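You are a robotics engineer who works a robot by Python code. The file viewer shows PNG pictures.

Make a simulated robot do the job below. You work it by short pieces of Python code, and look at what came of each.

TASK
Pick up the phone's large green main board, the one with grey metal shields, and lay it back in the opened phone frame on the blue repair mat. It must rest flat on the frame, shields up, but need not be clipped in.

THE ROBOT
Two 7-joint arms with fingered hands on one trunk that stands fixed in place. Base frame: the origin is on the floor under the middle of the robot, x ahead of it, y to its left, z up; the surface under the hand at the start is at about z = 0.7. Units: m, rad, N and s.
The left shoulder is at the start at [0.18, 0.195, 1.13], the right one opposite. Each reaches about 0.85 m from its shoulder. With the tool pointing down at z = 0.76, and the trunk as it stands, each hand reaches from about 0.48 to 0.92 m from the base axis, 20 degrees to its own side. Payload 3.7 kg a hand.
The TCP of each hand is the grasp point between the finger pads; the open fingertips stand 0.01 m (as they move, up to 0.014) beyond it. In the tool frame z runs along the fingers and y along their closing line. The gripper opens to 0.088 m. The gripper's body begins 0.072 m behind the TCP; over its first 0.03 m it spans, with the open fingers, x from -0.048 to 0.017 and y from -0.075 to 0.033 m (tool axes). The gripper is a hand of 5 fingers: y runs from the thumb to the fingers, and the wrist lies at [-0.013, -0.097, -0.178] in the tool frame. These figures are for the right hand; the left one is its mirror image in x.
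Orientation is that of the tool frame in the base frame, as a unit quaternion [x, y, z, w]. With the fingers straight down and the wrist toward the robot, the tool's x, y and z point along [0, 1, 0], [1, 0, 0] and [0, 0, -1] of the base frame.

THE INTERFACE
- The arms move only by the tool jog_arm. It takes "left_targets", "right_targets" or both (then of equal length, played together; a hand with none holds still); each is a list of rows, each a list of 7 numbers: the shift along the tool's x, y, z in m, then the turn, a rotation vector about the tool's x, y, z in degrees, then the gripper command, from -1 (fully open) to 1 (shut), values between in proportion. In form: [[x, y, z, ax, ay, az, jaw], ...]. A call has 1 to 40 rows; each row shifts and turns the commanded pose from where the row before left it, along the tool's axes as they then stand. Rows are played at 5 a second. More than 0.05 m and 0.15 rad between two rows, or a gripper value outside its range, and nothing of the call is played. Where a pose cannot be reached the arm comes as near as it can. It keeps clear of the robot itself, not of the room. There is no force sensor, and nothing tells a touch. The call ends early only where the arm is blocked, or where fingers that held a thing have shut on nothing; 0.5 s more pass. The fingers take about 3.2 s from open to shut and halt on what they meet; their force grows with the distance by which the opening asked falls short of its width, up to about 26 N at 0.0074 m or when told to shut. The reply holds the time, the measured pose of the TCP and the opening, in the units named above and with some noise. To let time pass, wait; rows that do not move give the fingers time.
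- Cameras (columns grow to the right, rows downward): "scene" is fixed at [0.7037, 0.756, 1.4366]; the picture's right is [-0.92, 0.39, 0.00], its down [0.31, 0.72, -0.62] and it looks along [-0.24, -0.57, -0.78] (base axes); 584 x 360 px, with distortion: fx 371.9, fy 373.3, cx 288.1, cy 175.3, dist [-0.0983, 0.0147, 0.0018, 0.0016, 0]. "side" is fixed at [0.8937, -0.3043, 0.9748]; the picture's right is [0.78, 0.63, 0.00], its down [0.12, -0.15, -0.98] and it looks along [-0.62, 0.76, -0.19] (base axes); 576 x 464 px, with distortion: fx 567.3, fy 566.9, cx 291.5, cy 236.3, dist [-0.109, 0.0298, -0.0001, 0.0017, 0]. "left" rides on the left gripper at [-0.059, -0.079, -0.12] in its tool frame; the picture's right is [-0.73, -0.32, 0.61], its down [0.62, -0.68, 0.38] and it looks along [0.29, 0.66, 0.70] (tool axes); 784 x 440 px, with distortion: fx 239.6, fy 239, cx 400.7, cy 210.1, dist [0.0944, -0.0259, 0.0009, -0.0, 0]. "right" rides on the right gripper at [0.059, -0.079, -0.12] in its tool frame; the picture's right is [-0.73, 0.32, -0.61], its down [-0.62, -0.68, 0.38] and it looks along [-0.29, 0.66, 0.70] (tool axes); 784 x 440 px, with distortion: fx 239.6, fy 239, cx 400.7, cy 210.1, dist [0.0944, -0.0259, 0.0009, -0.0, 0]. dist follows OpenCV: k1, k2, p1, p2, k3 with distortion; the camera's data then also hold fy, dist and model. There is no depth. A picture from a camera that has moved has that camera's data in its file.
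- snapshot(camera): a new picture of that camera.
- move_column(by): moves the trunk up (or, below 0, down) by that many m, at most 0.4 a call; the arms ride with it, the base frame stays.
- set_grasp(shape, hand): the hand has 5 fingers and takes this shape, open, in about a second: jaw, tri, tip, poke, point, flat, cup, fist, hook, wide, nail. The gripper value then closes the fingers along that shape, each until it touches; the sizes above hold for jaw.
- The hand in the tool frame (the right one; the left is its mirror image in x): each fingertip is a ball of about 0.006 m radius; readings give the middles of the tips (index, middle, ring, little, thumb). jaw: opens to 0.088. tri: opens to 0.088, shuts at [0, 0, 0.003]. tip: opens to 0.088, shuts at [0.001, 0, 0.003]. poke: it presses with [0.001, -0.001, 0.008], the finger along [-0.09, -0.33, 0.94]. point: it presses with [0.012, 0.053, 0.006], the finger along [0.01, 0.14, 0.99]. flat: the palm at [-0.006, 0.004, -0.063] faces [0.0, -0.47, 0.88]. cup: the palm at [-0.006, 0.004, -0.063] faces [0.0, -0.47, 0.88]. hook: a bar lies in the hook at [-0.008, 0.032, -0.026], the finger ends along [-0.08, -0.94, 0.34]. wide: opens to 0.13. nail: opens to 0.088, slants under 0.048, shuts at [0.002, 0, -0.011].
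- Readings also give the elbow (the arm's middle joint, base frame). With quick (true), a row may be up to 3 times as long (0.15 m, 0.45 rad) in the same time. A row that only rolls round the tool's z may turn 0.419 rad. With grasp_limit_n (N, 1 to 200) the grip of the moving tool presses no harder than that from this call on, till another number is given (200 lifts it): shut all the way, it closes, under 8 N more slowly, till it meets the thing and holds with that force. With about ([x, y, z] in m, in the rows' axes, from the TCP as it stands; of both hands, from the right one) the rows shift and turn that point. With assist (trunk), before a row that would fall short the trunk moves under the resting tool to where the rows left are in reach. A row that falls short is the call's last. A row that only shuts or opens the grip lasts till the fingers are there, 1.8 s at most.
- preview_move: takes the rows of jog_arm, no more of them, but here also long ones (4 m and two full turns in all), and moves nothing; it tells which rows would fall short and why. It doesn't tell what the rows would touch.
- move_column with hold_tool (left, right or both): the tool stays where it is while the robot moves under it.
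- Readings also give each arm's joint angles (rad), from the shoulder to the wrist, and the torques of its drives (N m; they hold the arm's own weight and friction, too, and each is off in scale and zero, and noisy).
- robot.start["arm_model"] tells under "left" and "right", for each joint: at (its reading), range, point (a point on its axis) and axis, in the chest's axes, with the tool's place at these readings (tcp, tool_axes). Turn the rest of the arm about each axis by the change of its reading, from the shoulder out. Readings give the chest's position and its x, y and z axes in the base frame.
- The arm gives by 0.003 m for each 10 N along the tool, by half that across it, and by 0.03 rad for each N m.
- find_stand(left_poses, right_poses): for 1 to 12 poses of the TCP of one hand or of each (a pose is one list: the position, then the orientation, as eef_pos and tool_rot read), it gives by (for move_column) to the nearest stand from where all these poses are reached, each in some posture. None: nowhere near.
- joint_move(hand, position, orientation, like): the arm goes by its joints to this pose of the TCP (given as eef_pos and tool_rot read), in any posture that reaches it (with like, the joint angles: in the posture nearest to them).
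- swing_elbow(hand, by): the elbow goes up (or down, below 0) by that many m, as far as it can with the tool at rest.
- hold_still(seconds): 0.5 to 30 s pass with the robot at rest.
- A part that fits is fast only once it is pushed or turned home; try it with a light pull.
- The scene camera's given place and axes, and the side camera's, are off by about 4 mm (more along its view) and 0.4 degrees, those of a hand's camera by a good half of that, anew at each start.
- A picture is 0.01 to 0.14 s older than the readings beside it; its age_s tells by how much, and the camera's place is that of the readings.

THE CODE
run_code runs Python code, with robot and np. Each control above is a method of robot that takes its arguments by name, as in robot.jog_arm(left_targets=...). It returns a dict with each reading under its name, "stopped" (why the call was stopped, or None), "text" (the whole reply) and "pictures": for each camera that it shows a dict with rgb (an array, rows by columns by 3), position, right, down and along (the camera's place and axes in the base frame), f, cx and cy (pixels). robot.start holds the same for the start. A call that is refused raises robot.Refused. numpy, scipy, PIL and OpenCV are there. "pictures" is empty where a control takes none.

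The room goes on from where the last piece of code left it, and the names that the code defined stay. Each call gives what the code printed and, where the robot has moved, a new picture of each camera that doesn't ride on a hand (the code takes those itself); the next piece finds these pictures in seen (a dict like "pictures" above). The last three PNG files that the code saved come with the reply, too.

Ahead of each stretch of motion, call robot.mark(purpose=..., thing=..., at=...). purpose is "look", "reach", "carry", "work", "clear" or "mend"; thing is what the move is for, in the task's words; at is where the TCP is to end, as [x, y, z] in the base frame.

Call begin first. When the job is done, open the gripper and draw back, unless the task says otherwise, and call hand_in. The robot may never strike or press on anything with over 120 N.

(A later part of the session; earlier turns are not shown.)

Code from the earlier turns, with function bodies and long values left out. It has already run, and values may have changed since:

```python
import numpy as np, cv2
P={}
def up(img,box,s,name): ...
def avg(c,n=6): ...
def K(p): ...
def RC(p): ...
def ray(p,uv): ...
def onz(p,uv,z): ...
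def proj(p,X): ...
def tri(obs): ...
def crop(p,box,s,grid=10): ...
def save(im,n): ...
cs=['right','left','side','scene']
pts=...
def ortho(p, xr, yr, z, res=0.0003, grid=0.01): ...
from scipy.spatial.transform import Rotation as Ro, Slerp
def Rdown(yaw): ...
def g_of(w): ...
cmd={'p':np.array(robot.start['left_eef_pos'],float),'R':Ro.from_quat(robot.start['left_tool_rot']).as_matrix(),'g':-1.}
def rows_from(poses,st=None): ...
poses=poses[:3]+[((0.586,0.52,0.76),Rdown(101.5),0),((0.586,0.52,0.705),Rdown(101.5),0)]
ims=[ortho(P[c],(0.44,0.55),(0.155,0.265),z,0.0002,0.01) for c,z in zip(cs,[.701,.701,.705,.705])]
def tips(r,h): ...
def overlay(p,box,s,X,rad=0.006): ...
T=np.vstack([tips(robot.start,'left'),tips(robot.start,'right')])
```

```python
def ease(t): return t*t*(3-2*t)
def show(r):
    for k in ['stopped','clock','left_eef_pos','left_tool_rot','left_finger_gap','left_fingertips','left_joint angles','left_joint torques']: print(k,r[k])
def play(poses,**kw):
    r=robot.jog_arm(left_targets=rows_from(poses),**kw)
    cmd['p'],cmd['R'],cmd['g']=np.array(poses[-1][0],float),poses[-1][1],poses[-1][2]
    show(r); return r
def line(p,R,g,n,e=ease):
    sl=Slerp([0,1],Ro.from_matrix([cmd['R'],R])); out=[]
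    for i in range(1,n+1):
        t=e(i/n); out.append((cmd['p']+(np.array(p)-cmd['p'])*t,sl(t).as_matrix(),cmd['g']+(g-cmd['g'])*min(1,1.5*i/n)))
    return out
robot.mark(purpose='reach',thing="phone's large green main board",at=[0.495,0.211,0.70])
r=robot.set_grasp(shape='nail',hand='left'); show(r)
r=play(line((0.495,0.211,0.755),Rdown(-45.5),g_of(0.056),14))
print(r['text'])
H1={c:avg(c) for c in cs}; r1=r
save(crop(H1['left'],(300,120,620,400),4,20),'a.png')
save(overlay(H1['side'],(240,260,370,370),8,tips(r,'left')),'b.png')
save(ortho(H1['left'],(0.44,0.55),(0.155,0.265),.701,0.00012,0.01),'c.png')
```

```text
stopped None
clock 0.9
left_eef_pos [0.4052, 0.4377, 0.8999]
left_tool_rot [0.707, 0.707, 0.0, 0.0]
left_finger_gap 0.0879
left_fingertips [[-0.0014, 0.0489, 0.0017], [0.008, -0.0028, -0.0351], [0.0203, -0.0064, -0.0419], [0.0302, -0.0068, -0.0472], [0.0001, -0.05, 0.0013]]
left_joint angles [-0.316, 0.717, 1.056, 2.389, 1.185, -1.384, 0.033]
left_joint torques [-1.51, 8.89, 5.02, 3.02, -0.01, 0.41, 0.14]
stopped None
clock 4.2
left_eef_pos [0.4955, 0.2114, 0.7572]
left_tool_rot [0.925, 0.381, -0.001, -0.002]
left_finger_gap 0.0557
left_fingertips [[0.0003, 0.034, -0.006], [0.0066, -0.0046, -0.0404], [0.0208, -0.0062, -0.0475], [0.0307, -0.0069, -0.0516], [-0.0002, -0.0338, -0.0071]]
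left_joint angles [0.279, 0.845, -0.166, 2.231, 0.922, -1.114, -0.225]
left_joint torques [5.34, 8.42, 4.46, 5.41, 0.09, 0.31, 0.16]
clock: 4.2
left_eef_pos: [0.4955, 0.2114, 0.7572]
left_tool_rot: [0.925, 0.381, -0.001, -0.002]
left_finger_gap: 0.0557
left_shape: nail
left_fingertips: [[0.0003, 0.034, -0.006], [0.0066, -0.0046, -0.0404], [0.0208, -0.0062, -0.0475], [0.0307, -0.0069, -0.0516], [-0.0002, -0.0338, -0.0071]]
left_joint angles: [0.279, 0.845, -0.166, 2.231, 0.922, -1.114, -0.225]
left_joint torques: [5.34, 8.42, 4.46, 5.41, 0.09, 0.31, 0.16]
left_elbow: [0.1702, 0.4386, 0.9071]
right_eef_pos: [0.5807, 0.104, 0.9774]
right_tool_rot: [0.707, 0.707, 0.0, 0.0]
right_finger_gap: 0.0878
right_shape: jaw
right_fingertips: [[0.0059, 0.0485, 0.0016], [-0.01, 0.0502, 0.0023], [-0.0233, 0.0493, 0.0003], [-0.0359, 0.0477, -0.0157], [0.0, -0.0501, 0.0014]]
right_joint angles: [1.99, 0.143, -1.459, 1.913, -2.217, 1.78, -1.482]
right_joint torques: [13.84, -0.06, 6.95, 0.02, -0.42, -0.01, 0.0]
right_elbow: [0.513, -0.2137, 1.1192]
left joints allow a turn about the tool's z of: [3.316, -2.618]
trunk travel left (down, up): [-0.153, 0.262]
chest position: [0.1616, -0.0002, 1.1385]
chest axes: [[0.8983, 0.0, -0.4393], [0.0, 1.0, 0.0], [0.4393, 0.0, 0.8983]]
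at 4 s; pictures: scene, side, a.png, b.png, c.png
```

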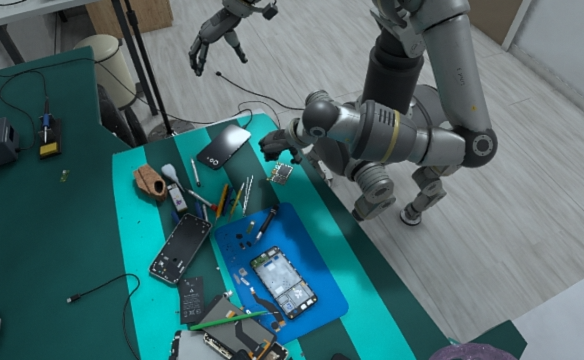

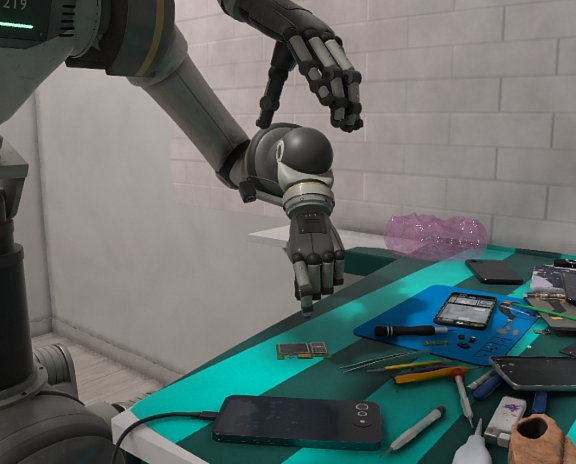

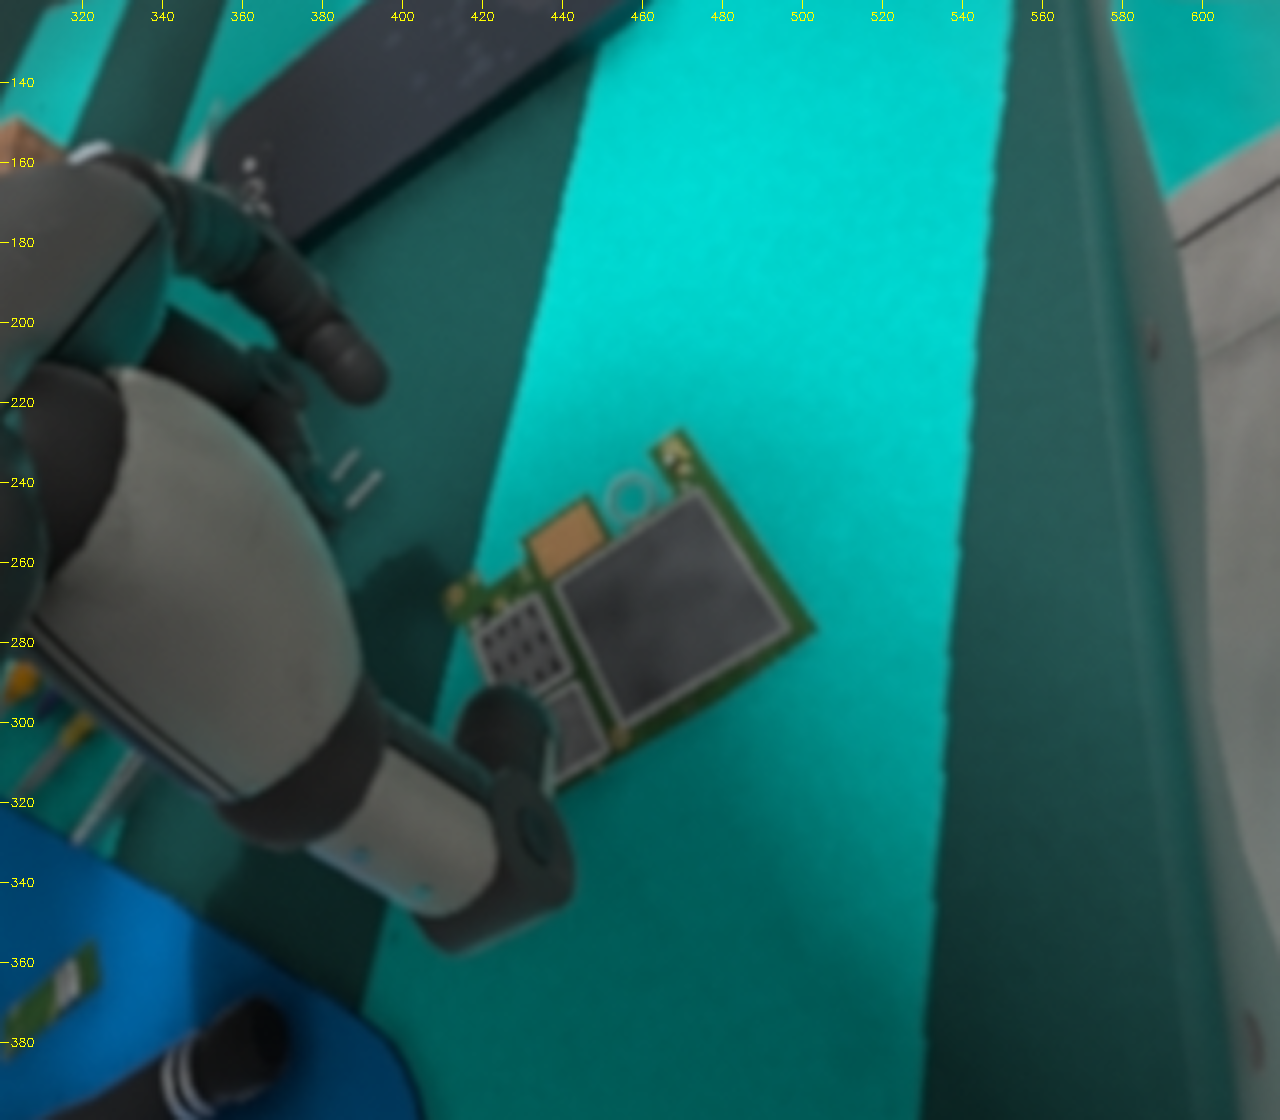

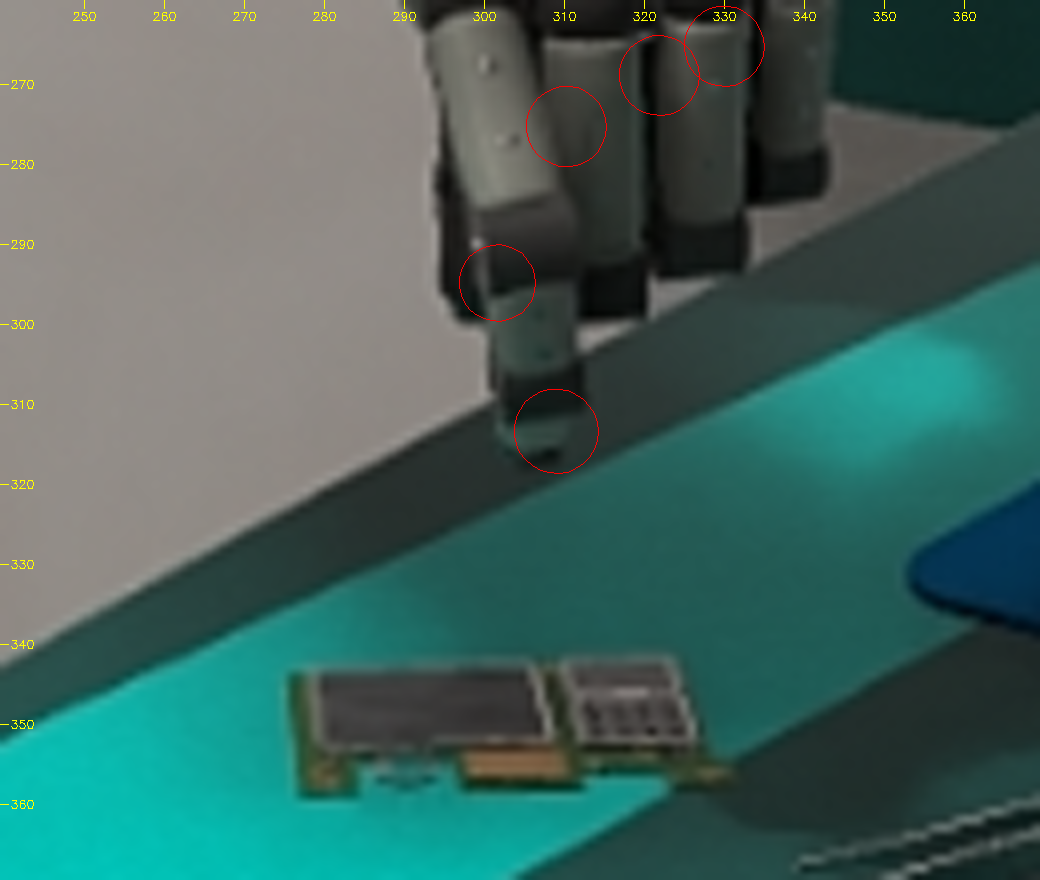

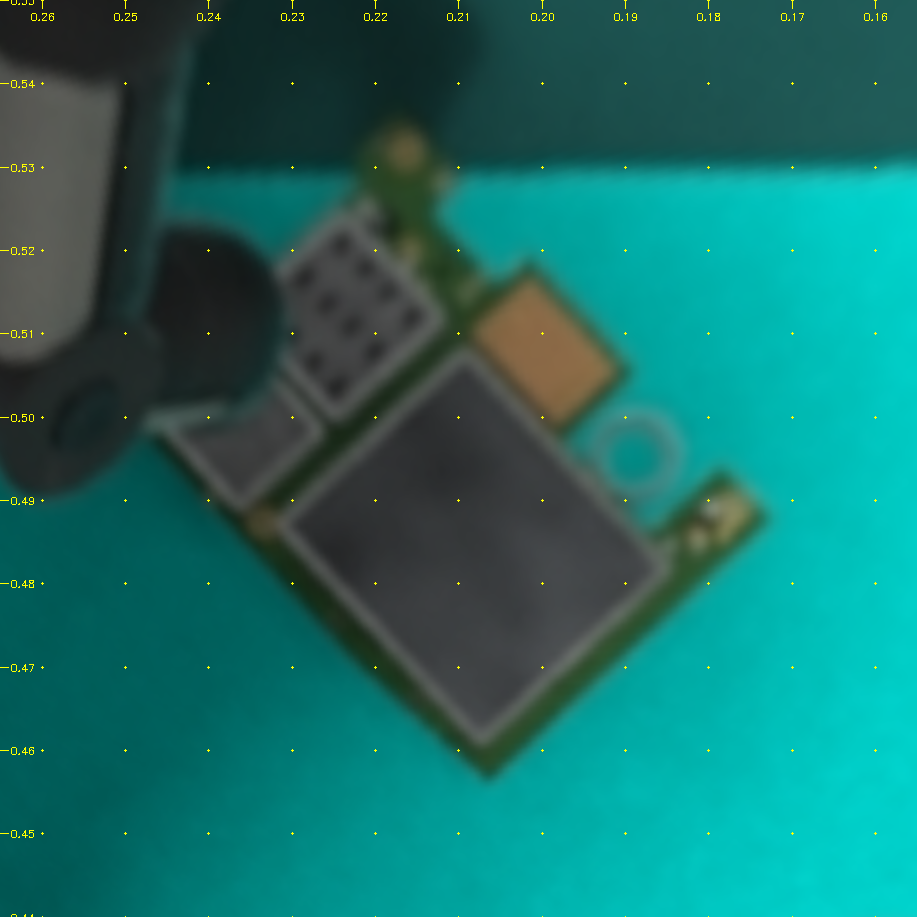

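```python
from scipy.optimize import least_squares
rr=[robot.snapshot(camera='left') for i in range(5)]
print([q['left_eef_pos'] for q in rr],[q['left_tool_rot'] for q in rr]); print(np.array([q['left_joint torques'] for q in rr]))
r1=rr[-1]
h1={'A':(504.0,276.8),'B':(470.5,226.5),'Cgold':(413.5,268.8),'ring':(457.3,243.8),'copper':(441.3,254.5)}
for k in h1: print(k,*tri([(P['left'],pts[k][1]),(H1['left'],h1[k])]), tri([(P['side'],pts[k][2]),(H1['left'],h1[k])])[0])
save(overlay(H1['left'],(340,170,480,370),6,tips(r1,'left')[[0,4]]),'a.png')
save(overlay(H1['scene'],(240,110,330,195),11,tips(r1,'left')[[0,4]]),'b.png')
save(crop(H1['left'],(0,0,784,440),2,50),'c.png')
```

```text
Traceback (most recent call last):
  File "code7", line 4, in <module>
    print([q['left_eef_pos'] for q in rr],[q['left_tool_rot'] for q in rr]); print(np.array([q['left_joint torques'] for q in rr]))
           ~^^^^^^^^^^^^^^^^
KeyError: 'left_eef_pos'
at 4 s; pictures: none, as the robot has not moved
```

```python
print(rr[0].keys(), rr[0]['text'])
r1=r
for q in rr: print(q['pictures']['left']['position'],q['pictures']['left']['along'])
h1={'A':(504.0,276.8),'B':(470.5,226.5),'Cgold':(413.5,268.8),'ring':(457.3,243.8),'copper':(441.3,254.5)}
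for k in h1: print(k,*tri([(P['left'],pts[k][1]),(H1['left'],h1[k])]), tri([(P['side'],pts[k][2]),(H1['left'],h1[k])])[0])
save(overlay(H1['left'],(340,170,480,370),6,tips(r1,'left')[[0,4]]),'a.png')
save(overlay(H1['scene'],(240,110,330,195),11,tips(r1,'left')[[0,4]]),'b.png')
save(crop(H1['left'],(0,0,784,440),2,50),'c.png')
```

```text
dict_keys(['stopped', 'text', 'taken', 'pictures']) taken
[0.3992 0.2274 0.8777] [ 0.6663 -0.2607 -0.6987]
[0.3992 0.2274 0.8777] [ 0.6663 -0.2607 -0.6987]
[0.3992 0.2274 0.8777] [ 0.6663 -0.2607 -0.6987]
[0.3992 0.2274 0.8777] [ 0.6663 -0.2607 -0.6987]
[0.3992 0.2274 0.8777] [ 0.6663 -0.2607 -0.6987]
A [0.45519164 0.20646357 0.7029026 ] [array([-0.6, -0.2]), array([0.9, 0.1])] [0.45458528 0.20590093 0.70386501]
B [0.48488518 0.17408876 0.70535985] [array([-0.2, -0.1]), array([0.3, 0. ])] [0.48530546 0.17251425 0.70301851]
Cgold [0.52899225 0.21689583 0.70477362] [array([0.1, 0.1]), array([-0.1, -0.1])] [0.52859728 0.216161   0.70380382]
ring [0.49228994 0.18968792 0.70623773] [array([-0.1, -0.1]), array([0.2, 0. ])] [0.49283874 0.18838884 0.70384293]
copper [0.50424505 0.20041623 0.7059955 ] [array([-0.1, -0.1]), array([0.2, 0.1])] [0.50460572 0.19954991 0.70449238]
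at 4 s; pictures: a.png, b.png, c.png
```

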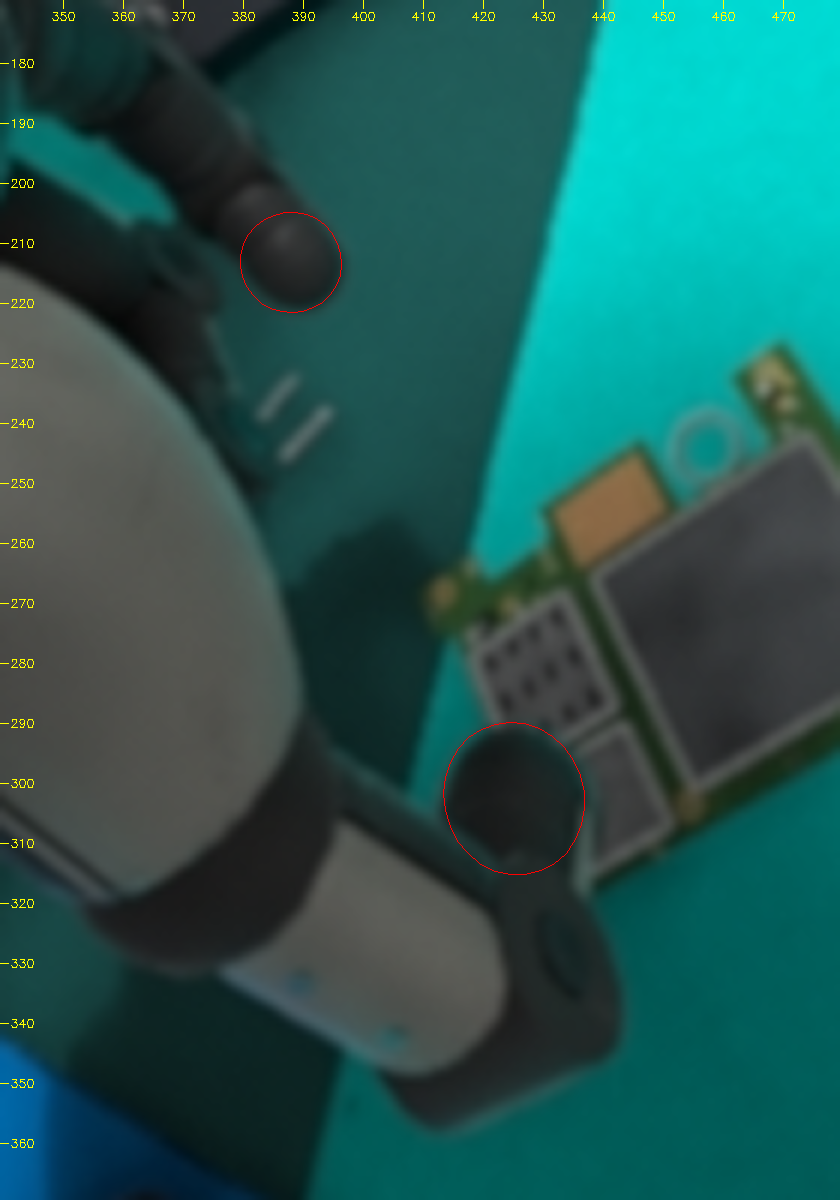

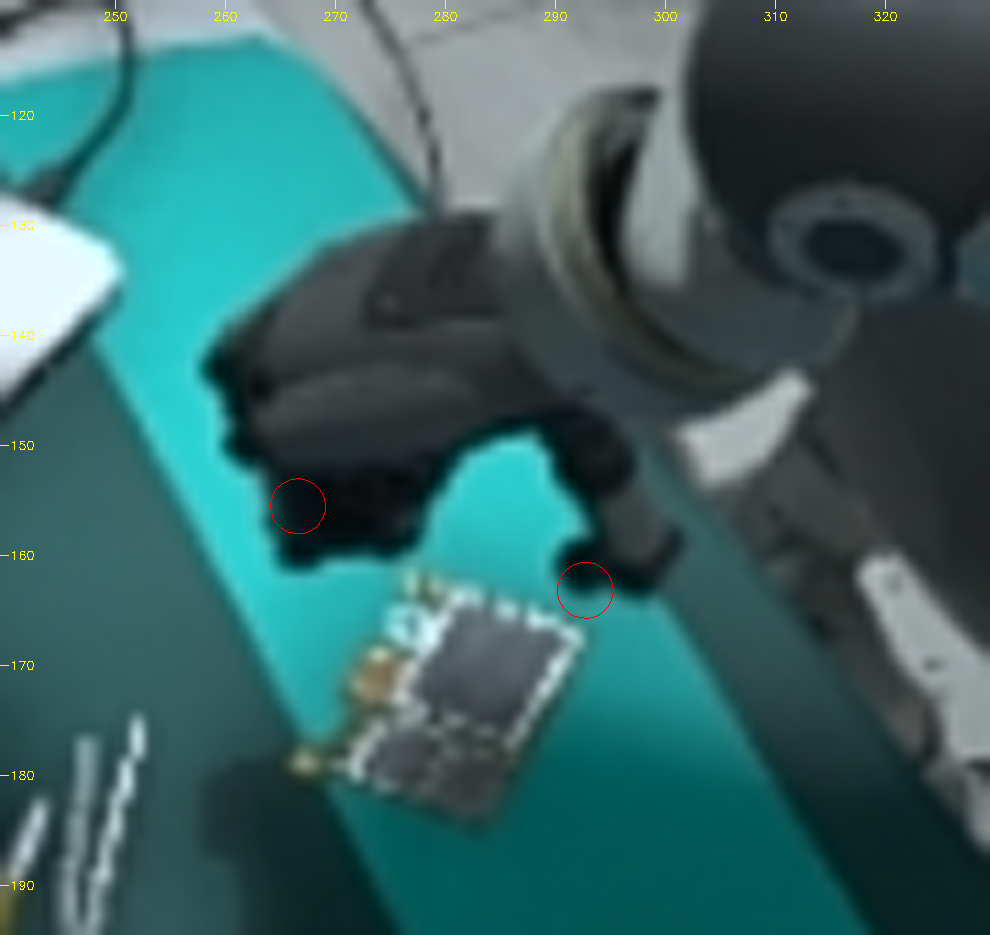

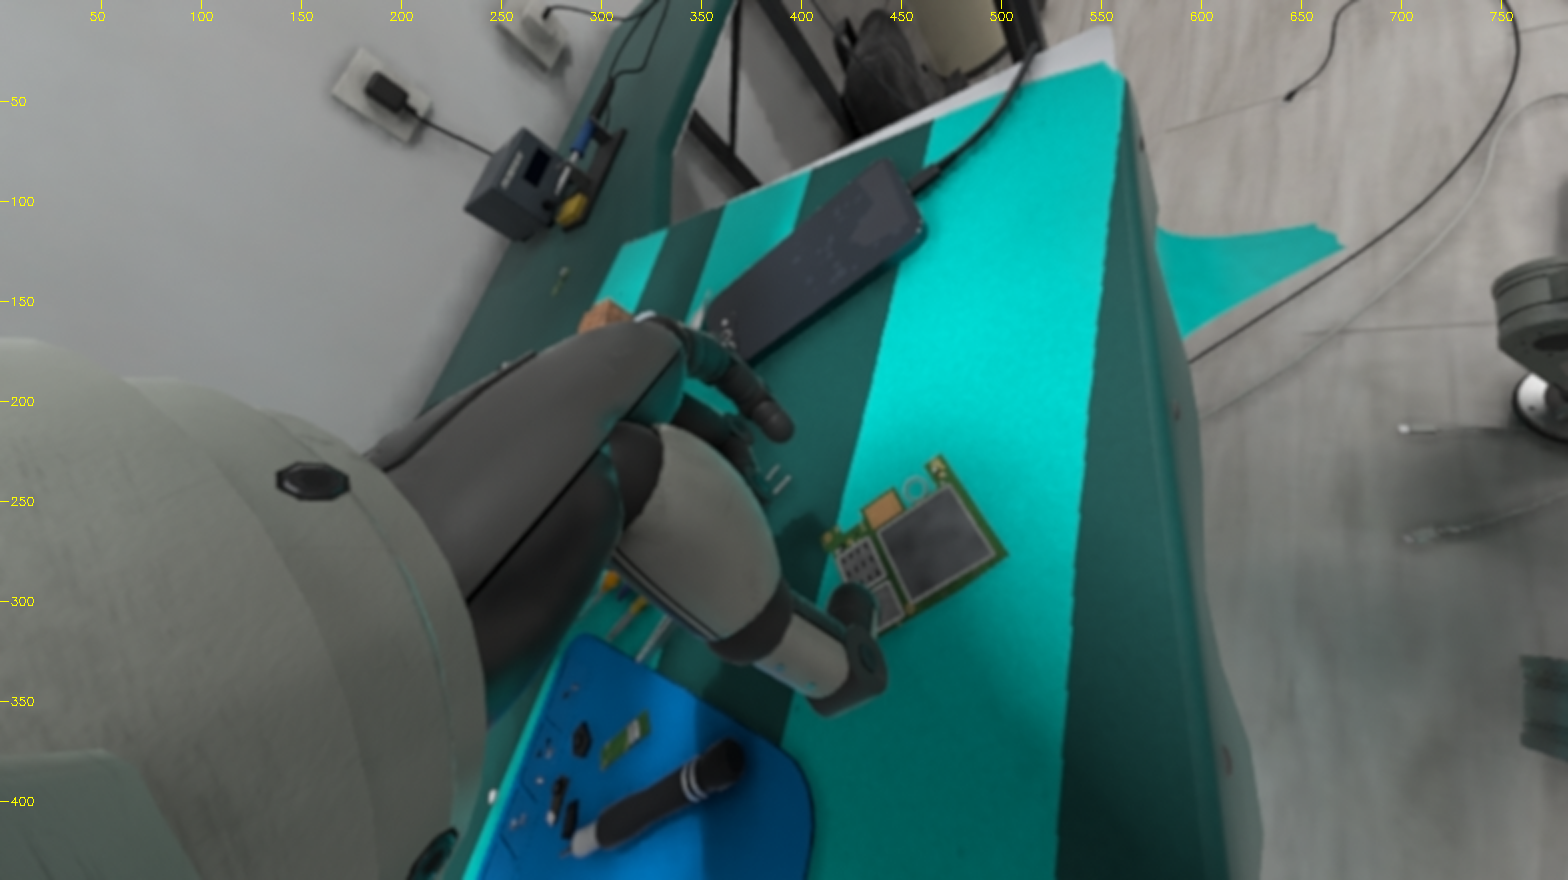

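```python
TL,TR,T1=tips(robot.start,'left'),tips(robot.start,'right'),tips(r1,'left')
views={'right':('right',P['right']),'left':('left',P['left']),'side':('side',P['side']),'scene':('scene',P['scene']),'h1':('left',H1['left'])}
known=[('side',TR[4],(-1,-.7)),('side',TL[4],(-1,-1)),('side',TL[0],(-1.1,-1)),('side',T1[0],(-2.2,-.8)),
('scene',TR[4],(.5,-2.4)),('scene',TR[0],(.2,-2.5)),('scene',TL[4],(0,-1.7)),('scene',T1[4],(-.2,-2.1)),('h1',T1[0],(.3,.5)),('h1',T1[4],(.3,.5))]
known=[(v,X,proj(views[v][1],X)[0]+d) for v,X,d in known]
obs={k:dict(zip(cs,v)) for k,v in pts.items()}
for k in h1: obs[k]['h1']=h1[k]
def adj(p,d):
    q=dict(p); R=RC(p); q['position']=p['position']+R.T@d[:3]; R2=Ro.from_rotvec(d[3:]).as_matrix()@R
    q['right'],q['down'],q['along']=R2; return q
def BA():
    ks=list(obs); vs=list(views)
    X0=np.array([tri([(views[v][1],u) for v,u in obs[k].items()])[0] for k in ks])
    def cams(x):
        out={}
        for j,v in enumerate(vs):
            c,p=views[v]; i=cs.index(c); out[v]=adj(p,x[6*i:6*i+6]+x[24+6*j:30+6*j])
        return out
    n=24+6*len(vs)
    sig=np.concatenate([[.0015,.0015,.002]+[.003]*3]*2+[[.003,.003,.005]+[.005]*3]*2+[[.0003]*3+[.001]*3]*len(vs))
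    def f(x):
        C=cams(x); X=x[n:].reshape(-1,3); res=[x[:n]/sig]
        for k,Xk in zip(ks,X):
            for v,u in obs[k].items(): res.append((proj(C[v],Xk)[0]-u)/.5)
        for v,Xk,u in known: res.append((proj(C[v],Xk)[0]-u)/.5)
        return np.concatenate(res)
    s=least_squares(f,np.r_[np.zeros(n),X0.ravel()],x_scale=1e-3,loss='soft_l1')
    cov=np.linalg.inv(s.jac.T@s.jac); sd=np.sqrt(np.diag(cov))[n:].reshape(-1,3)
    for k,X,d in zip(ks,s.x[n:].reshape(-1,3),sd): print(k,X.round(4),d.round(4))
    print('cost',s.cost,len(s.fun),s.x[:24].reshape(4,6).round(4))
    return cams(s.x),s.x[:24].reshape(4,6)
C,D=BA()
save(ortho(C['h1'],(0.44,0.55),(0.155,0.265),.7035,0.00012,0.01),'a.png')
```

```text
A [0.4564 0.2062 0.7022] [0.0004 0.0004 0.0008]
B [0.4871 0.1727 0.7022] [0.0004 0.0004 0.0007]
Cgold [0.5307 0.2165 0.7029] [0.0005 0.0004 0.0007]
D [0.5008 0.2499 0.7021] [0.0005 0.0004 0.0007]
ring [0.4944 0.1887 0.7032] [0.0005 0.0004 0.0007]
copper [0.5065 0.1998 0.7035] [0.0005 0.0004 0.0007]
shieldA [0.46   0.2073 0.7039] [0.0005 0.0004 0.0008]
cost 10.088171305662541 140 [[ 0.001   0.0009 -0.0042  0.0017  0.0003  0.0013]
 [ 0.     -0.0003  0.0003  0.0002  0.0016  0.0006]
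 [ 0.0007 -0.0014  0.      0.0035 -0.0017  0.0052]
 [-0.0007  0.0004 -0.0004  0.0053 -0.0012  0.0036]]
at 4 s; pictures: a.png
```

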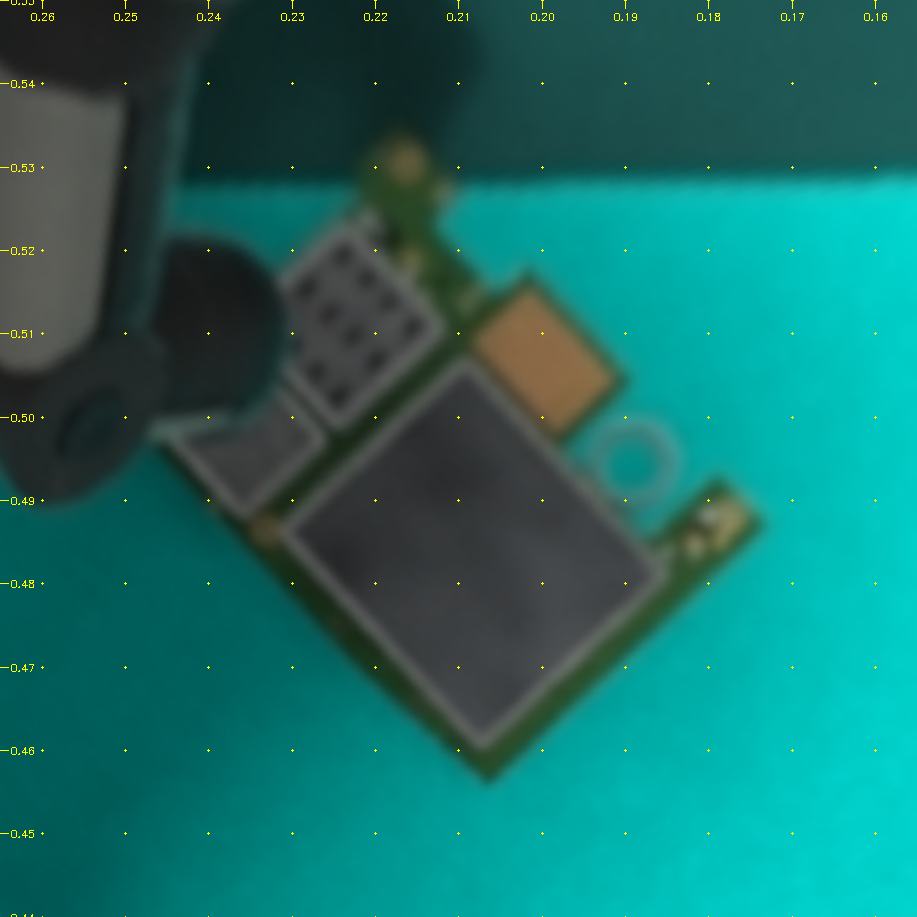

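```python
r=play(line((0.4948,0.2118,0.704),Rdown(-45.5),g_of(0.052),8))
def look():
    return {c:adj(avg(c),D[cs.index(c)]) for c in cs}
H2=look(); r2=r
print(tips(r,'left')[[0,4]])
def views3(H,r):
    T=tips(r,'left')[[0,4]]
    save(crop(H['left'],(350,180,510,370),6),'a.png')
    u=proj(H['side'],T.mean(0))[0].astype(int)
    save(crop(H['side'],(u[0]-45,u[1]-40,u[0]+45,u[1]+30),12),'b.png')
    u=proj(H['right'],T.mean(0))[0].astype(int)
    if 60<u[0]<700 and 60<u[1]<380: save(crop(H['right'],(u[0]-60,u[1]-60,u[0]+60,u[1]+60),8),'c.png')
views3(H2,r)
```

```text
stopped None
clock 6.3
left_eef_pos [0.4957, 0.2121, 0.7036]
left_tool_rot [0.925, 0.381, -0.001, -0.002]
left_finger_gap 0.0513
left_fingertips [[0.0005, 0.0315, -0.0077], [0.0066, -0.0046, -0.0404], [0.0208, -0.0062, -0.0475], [0.0307, -0.0069, -0.0516], [0.0003, -0.033, -0.0095]]
left_joint angles [0.253, 0.794, -0.229, 2.107, 0.876, -1.0, -0.314]
left_joint torques [4.27, 7.97, 4.17, 5.44, 0.1, 0.45, 0.08]
[[0.51826601 0.19006771 0.71115932]
 [0.47270347 0.23571008 0.71324694]]
at 6 s; pictures: scene, side, a.png, b.png, c.png
```

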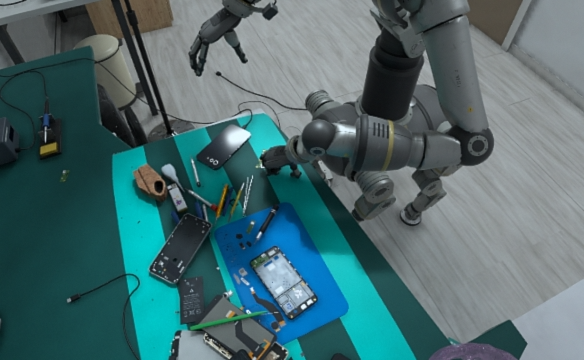

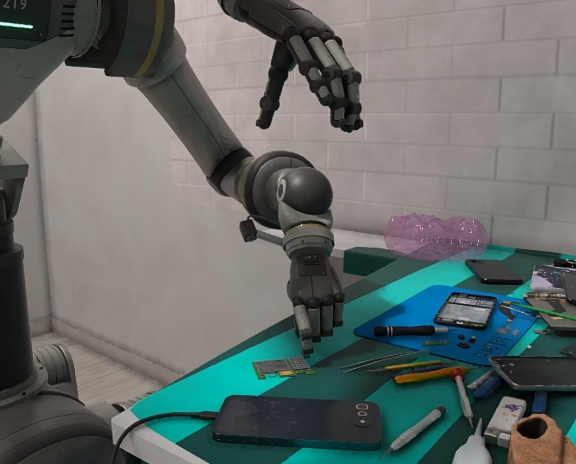

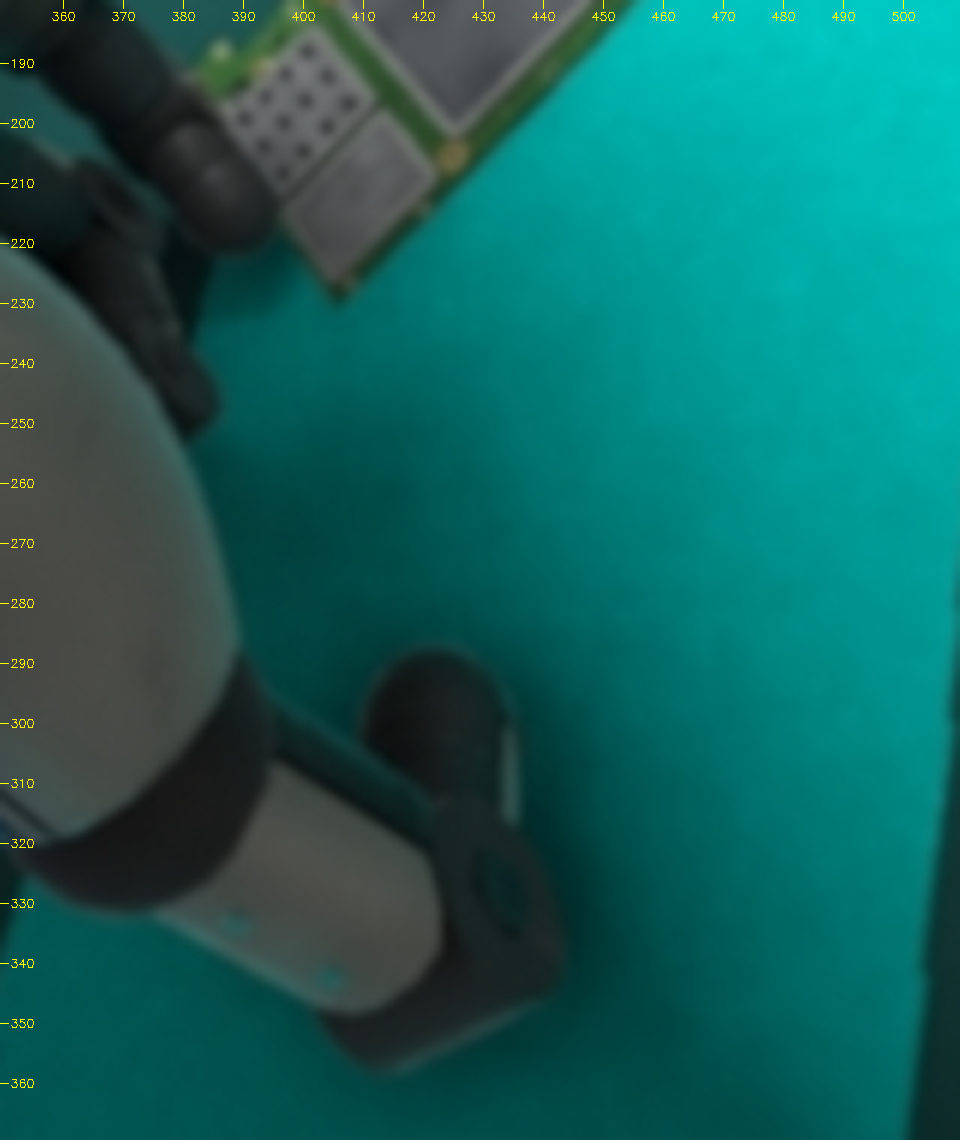

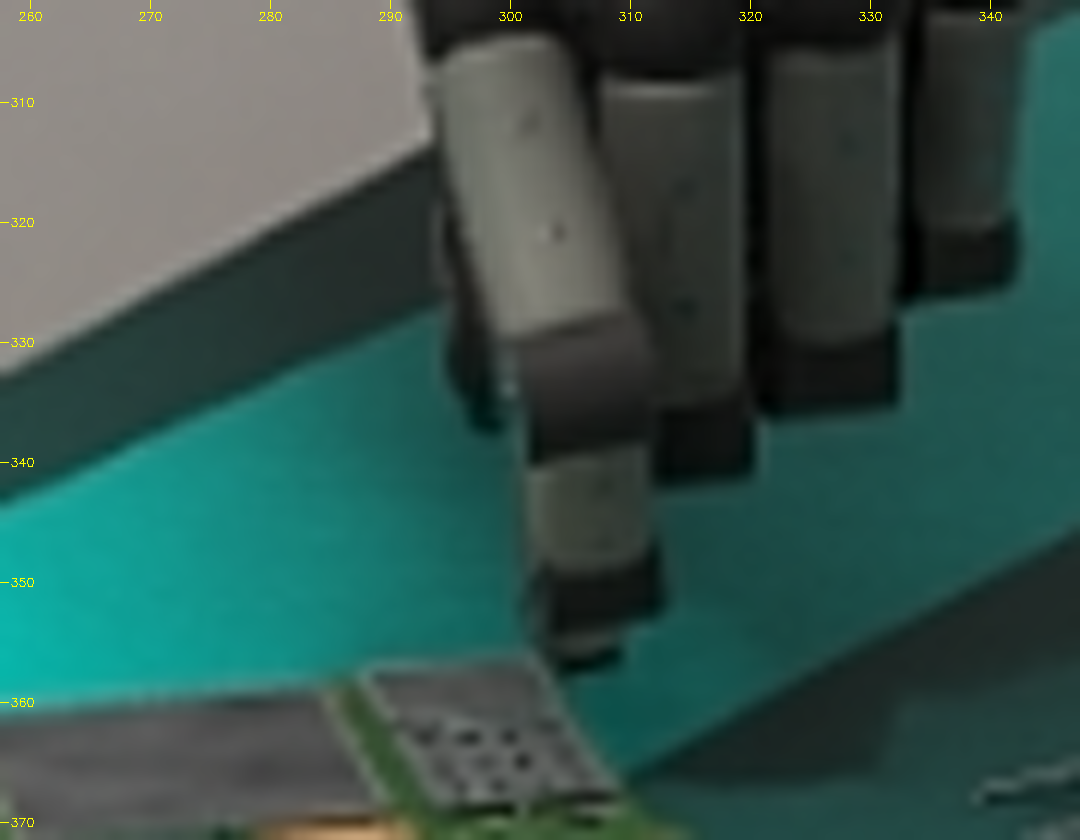

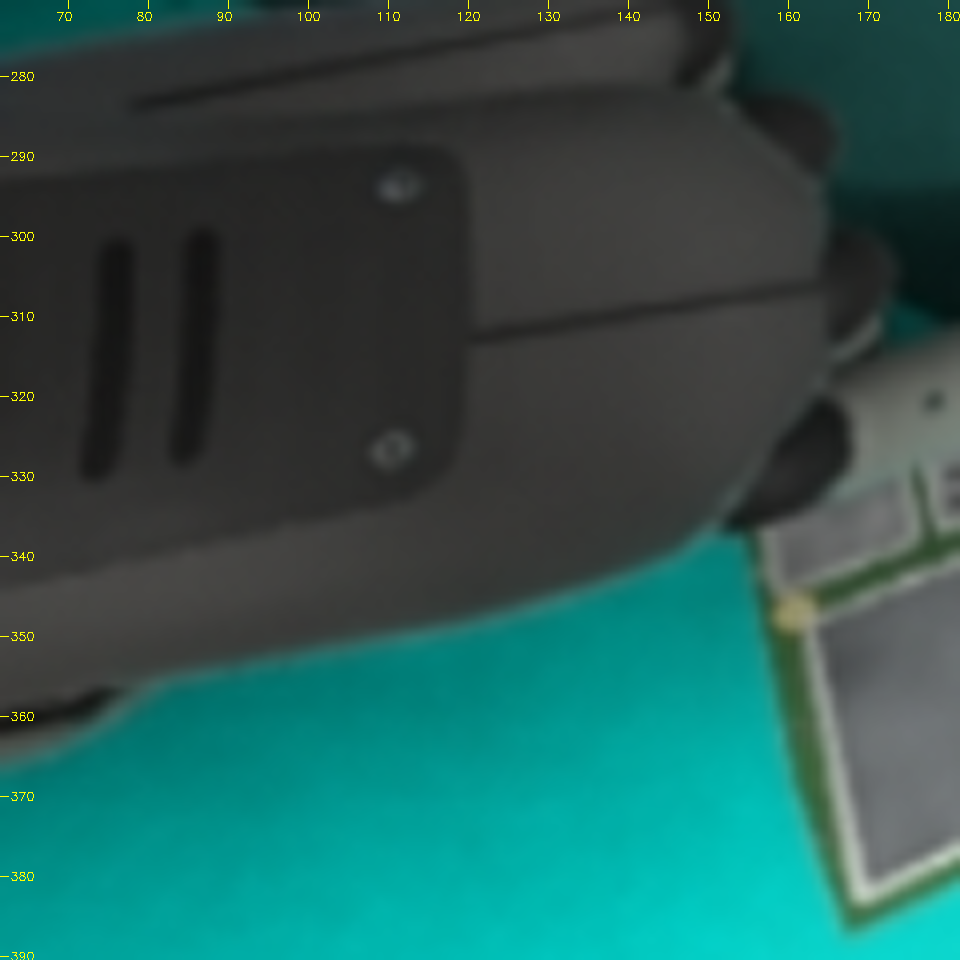

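```python
ims=[ortho(H2[c],(0.43,0.56),(0.12,0.26),.703,0.0002,0.01) for c in cs]
save(np.vstack([np.hstack(ims[:2]),np.hstack(ims[2:])]),'a.png')
def gam(im,g=0.55): return (255*(im/255.)**g).astype(np.uint8)
T=tips(r2,'left')[[0,4]]
save(gam(overlay(H2['left'],(350,130,510,370),5,T)),'b.png')
save(np.vstack([gam(overlay(H2['side'],(240,320,340,390),10,T)),gam(overlay(H2['scene'],(230,140,330,190),10,T))]),'c.png')
```

```text
at 6 s; pictures: a.png, b.png, c.png
```

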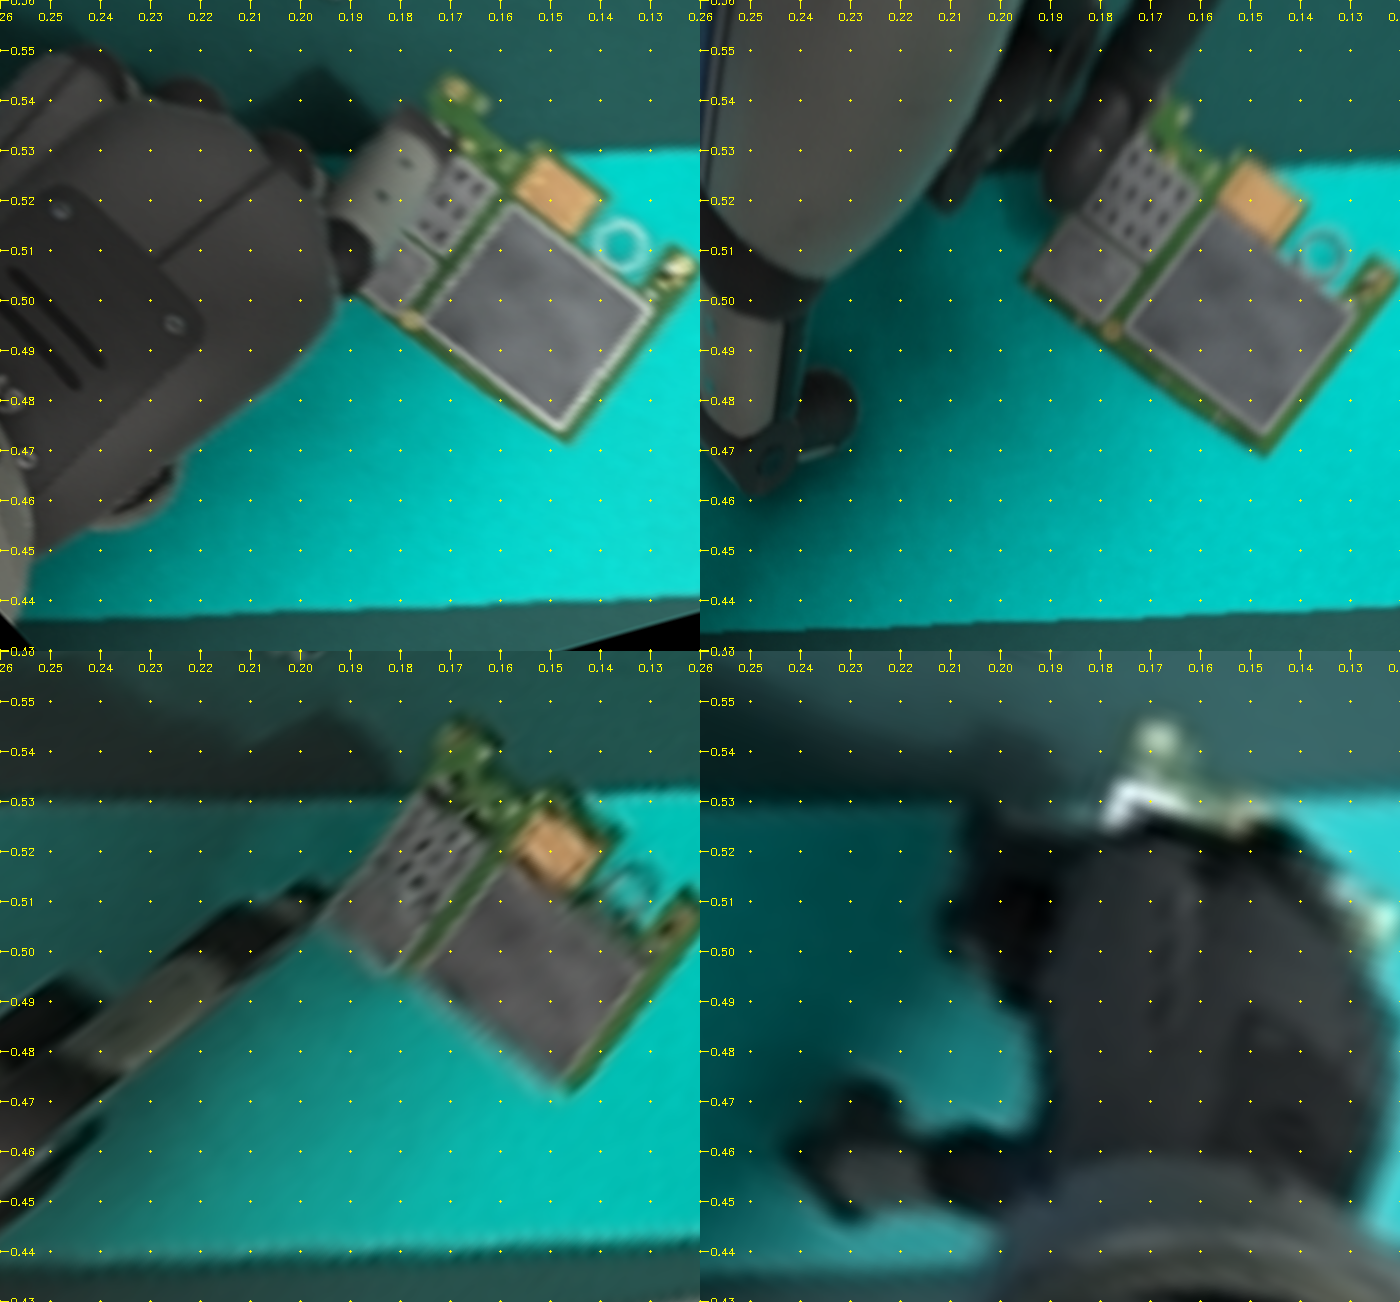

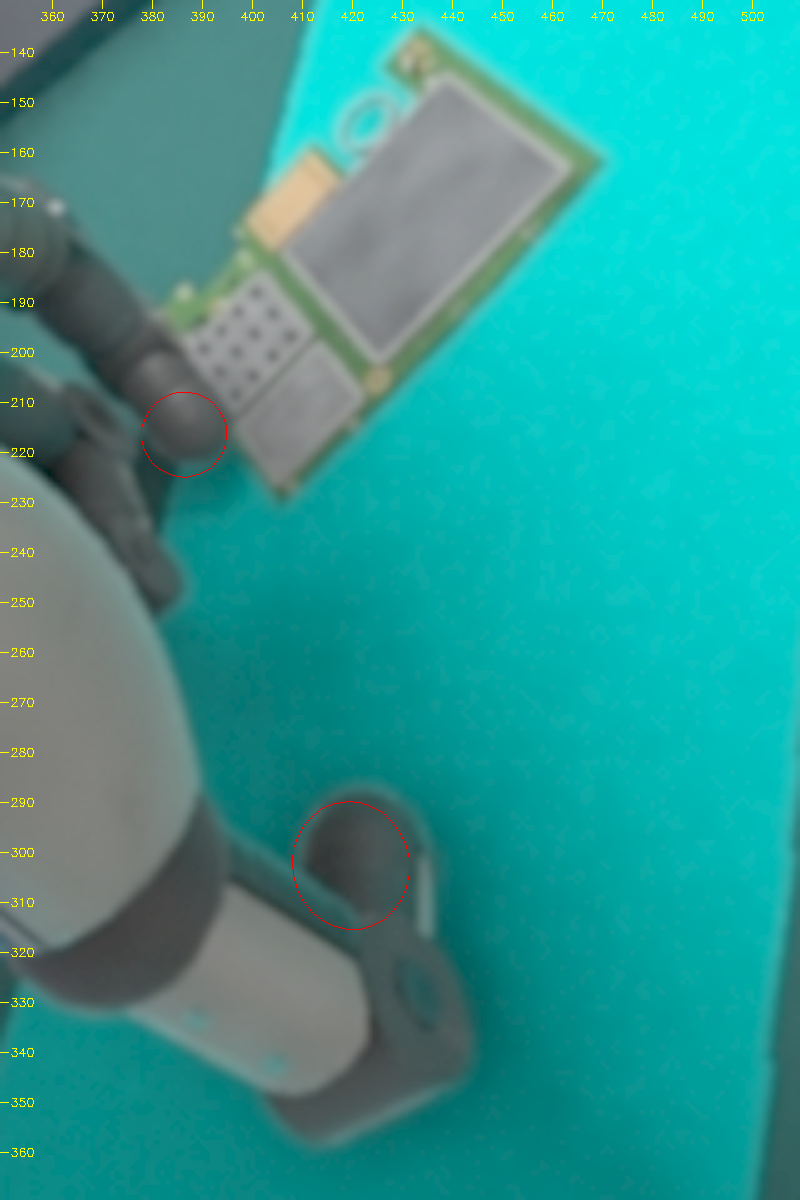

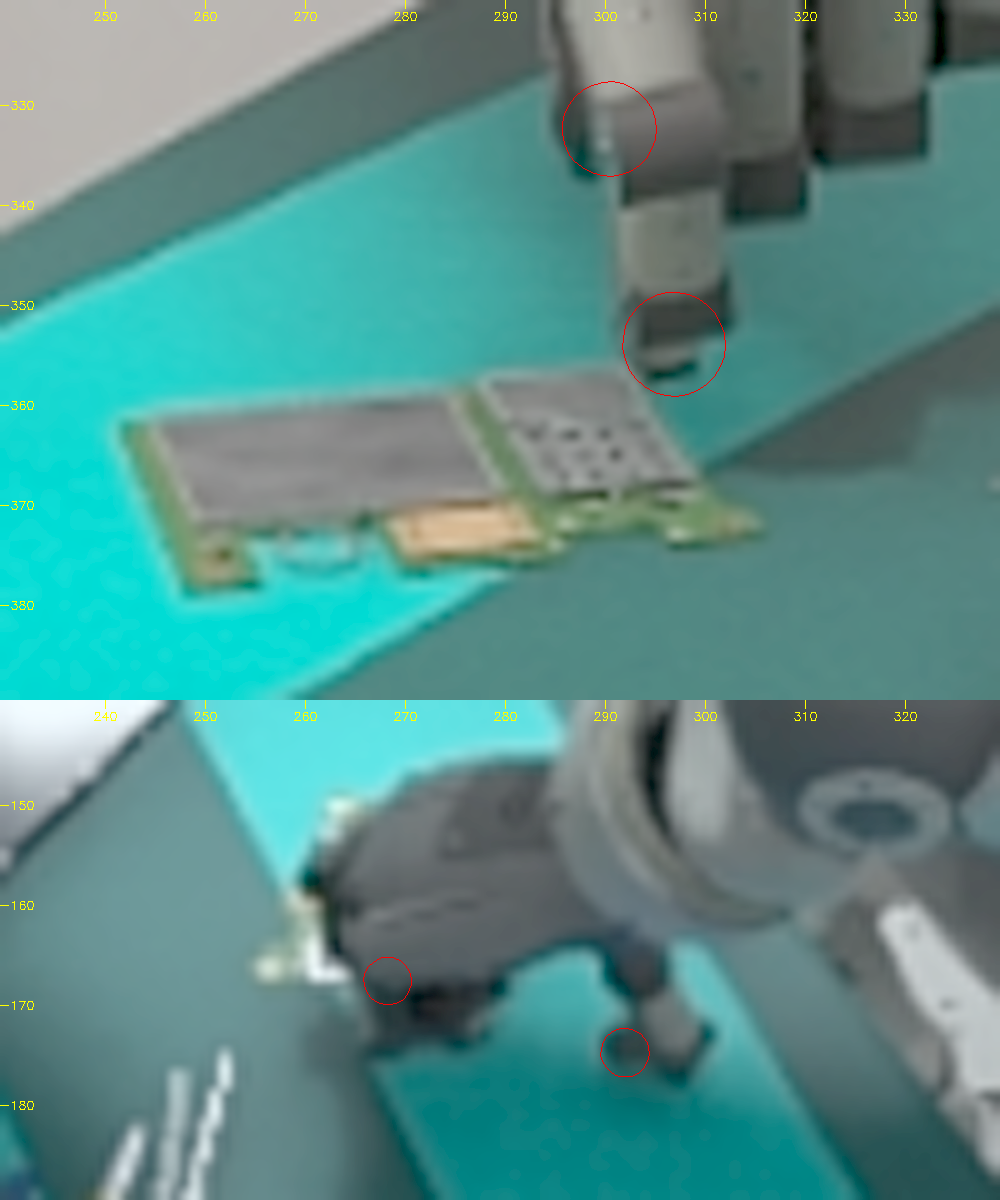

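```python
save(crop(H2['right'],(145,285,245,395),9),'a.png')
save(crop(H2['left'],(375,128,480,238),9),'b.png')
save(ortho(H2['left'],(0.455,0.555),(0.11,0.21),.703,0.0001,0.01),'c.png')
```

```text
at 6 s; pictures: a.png, b.png, c.png
```

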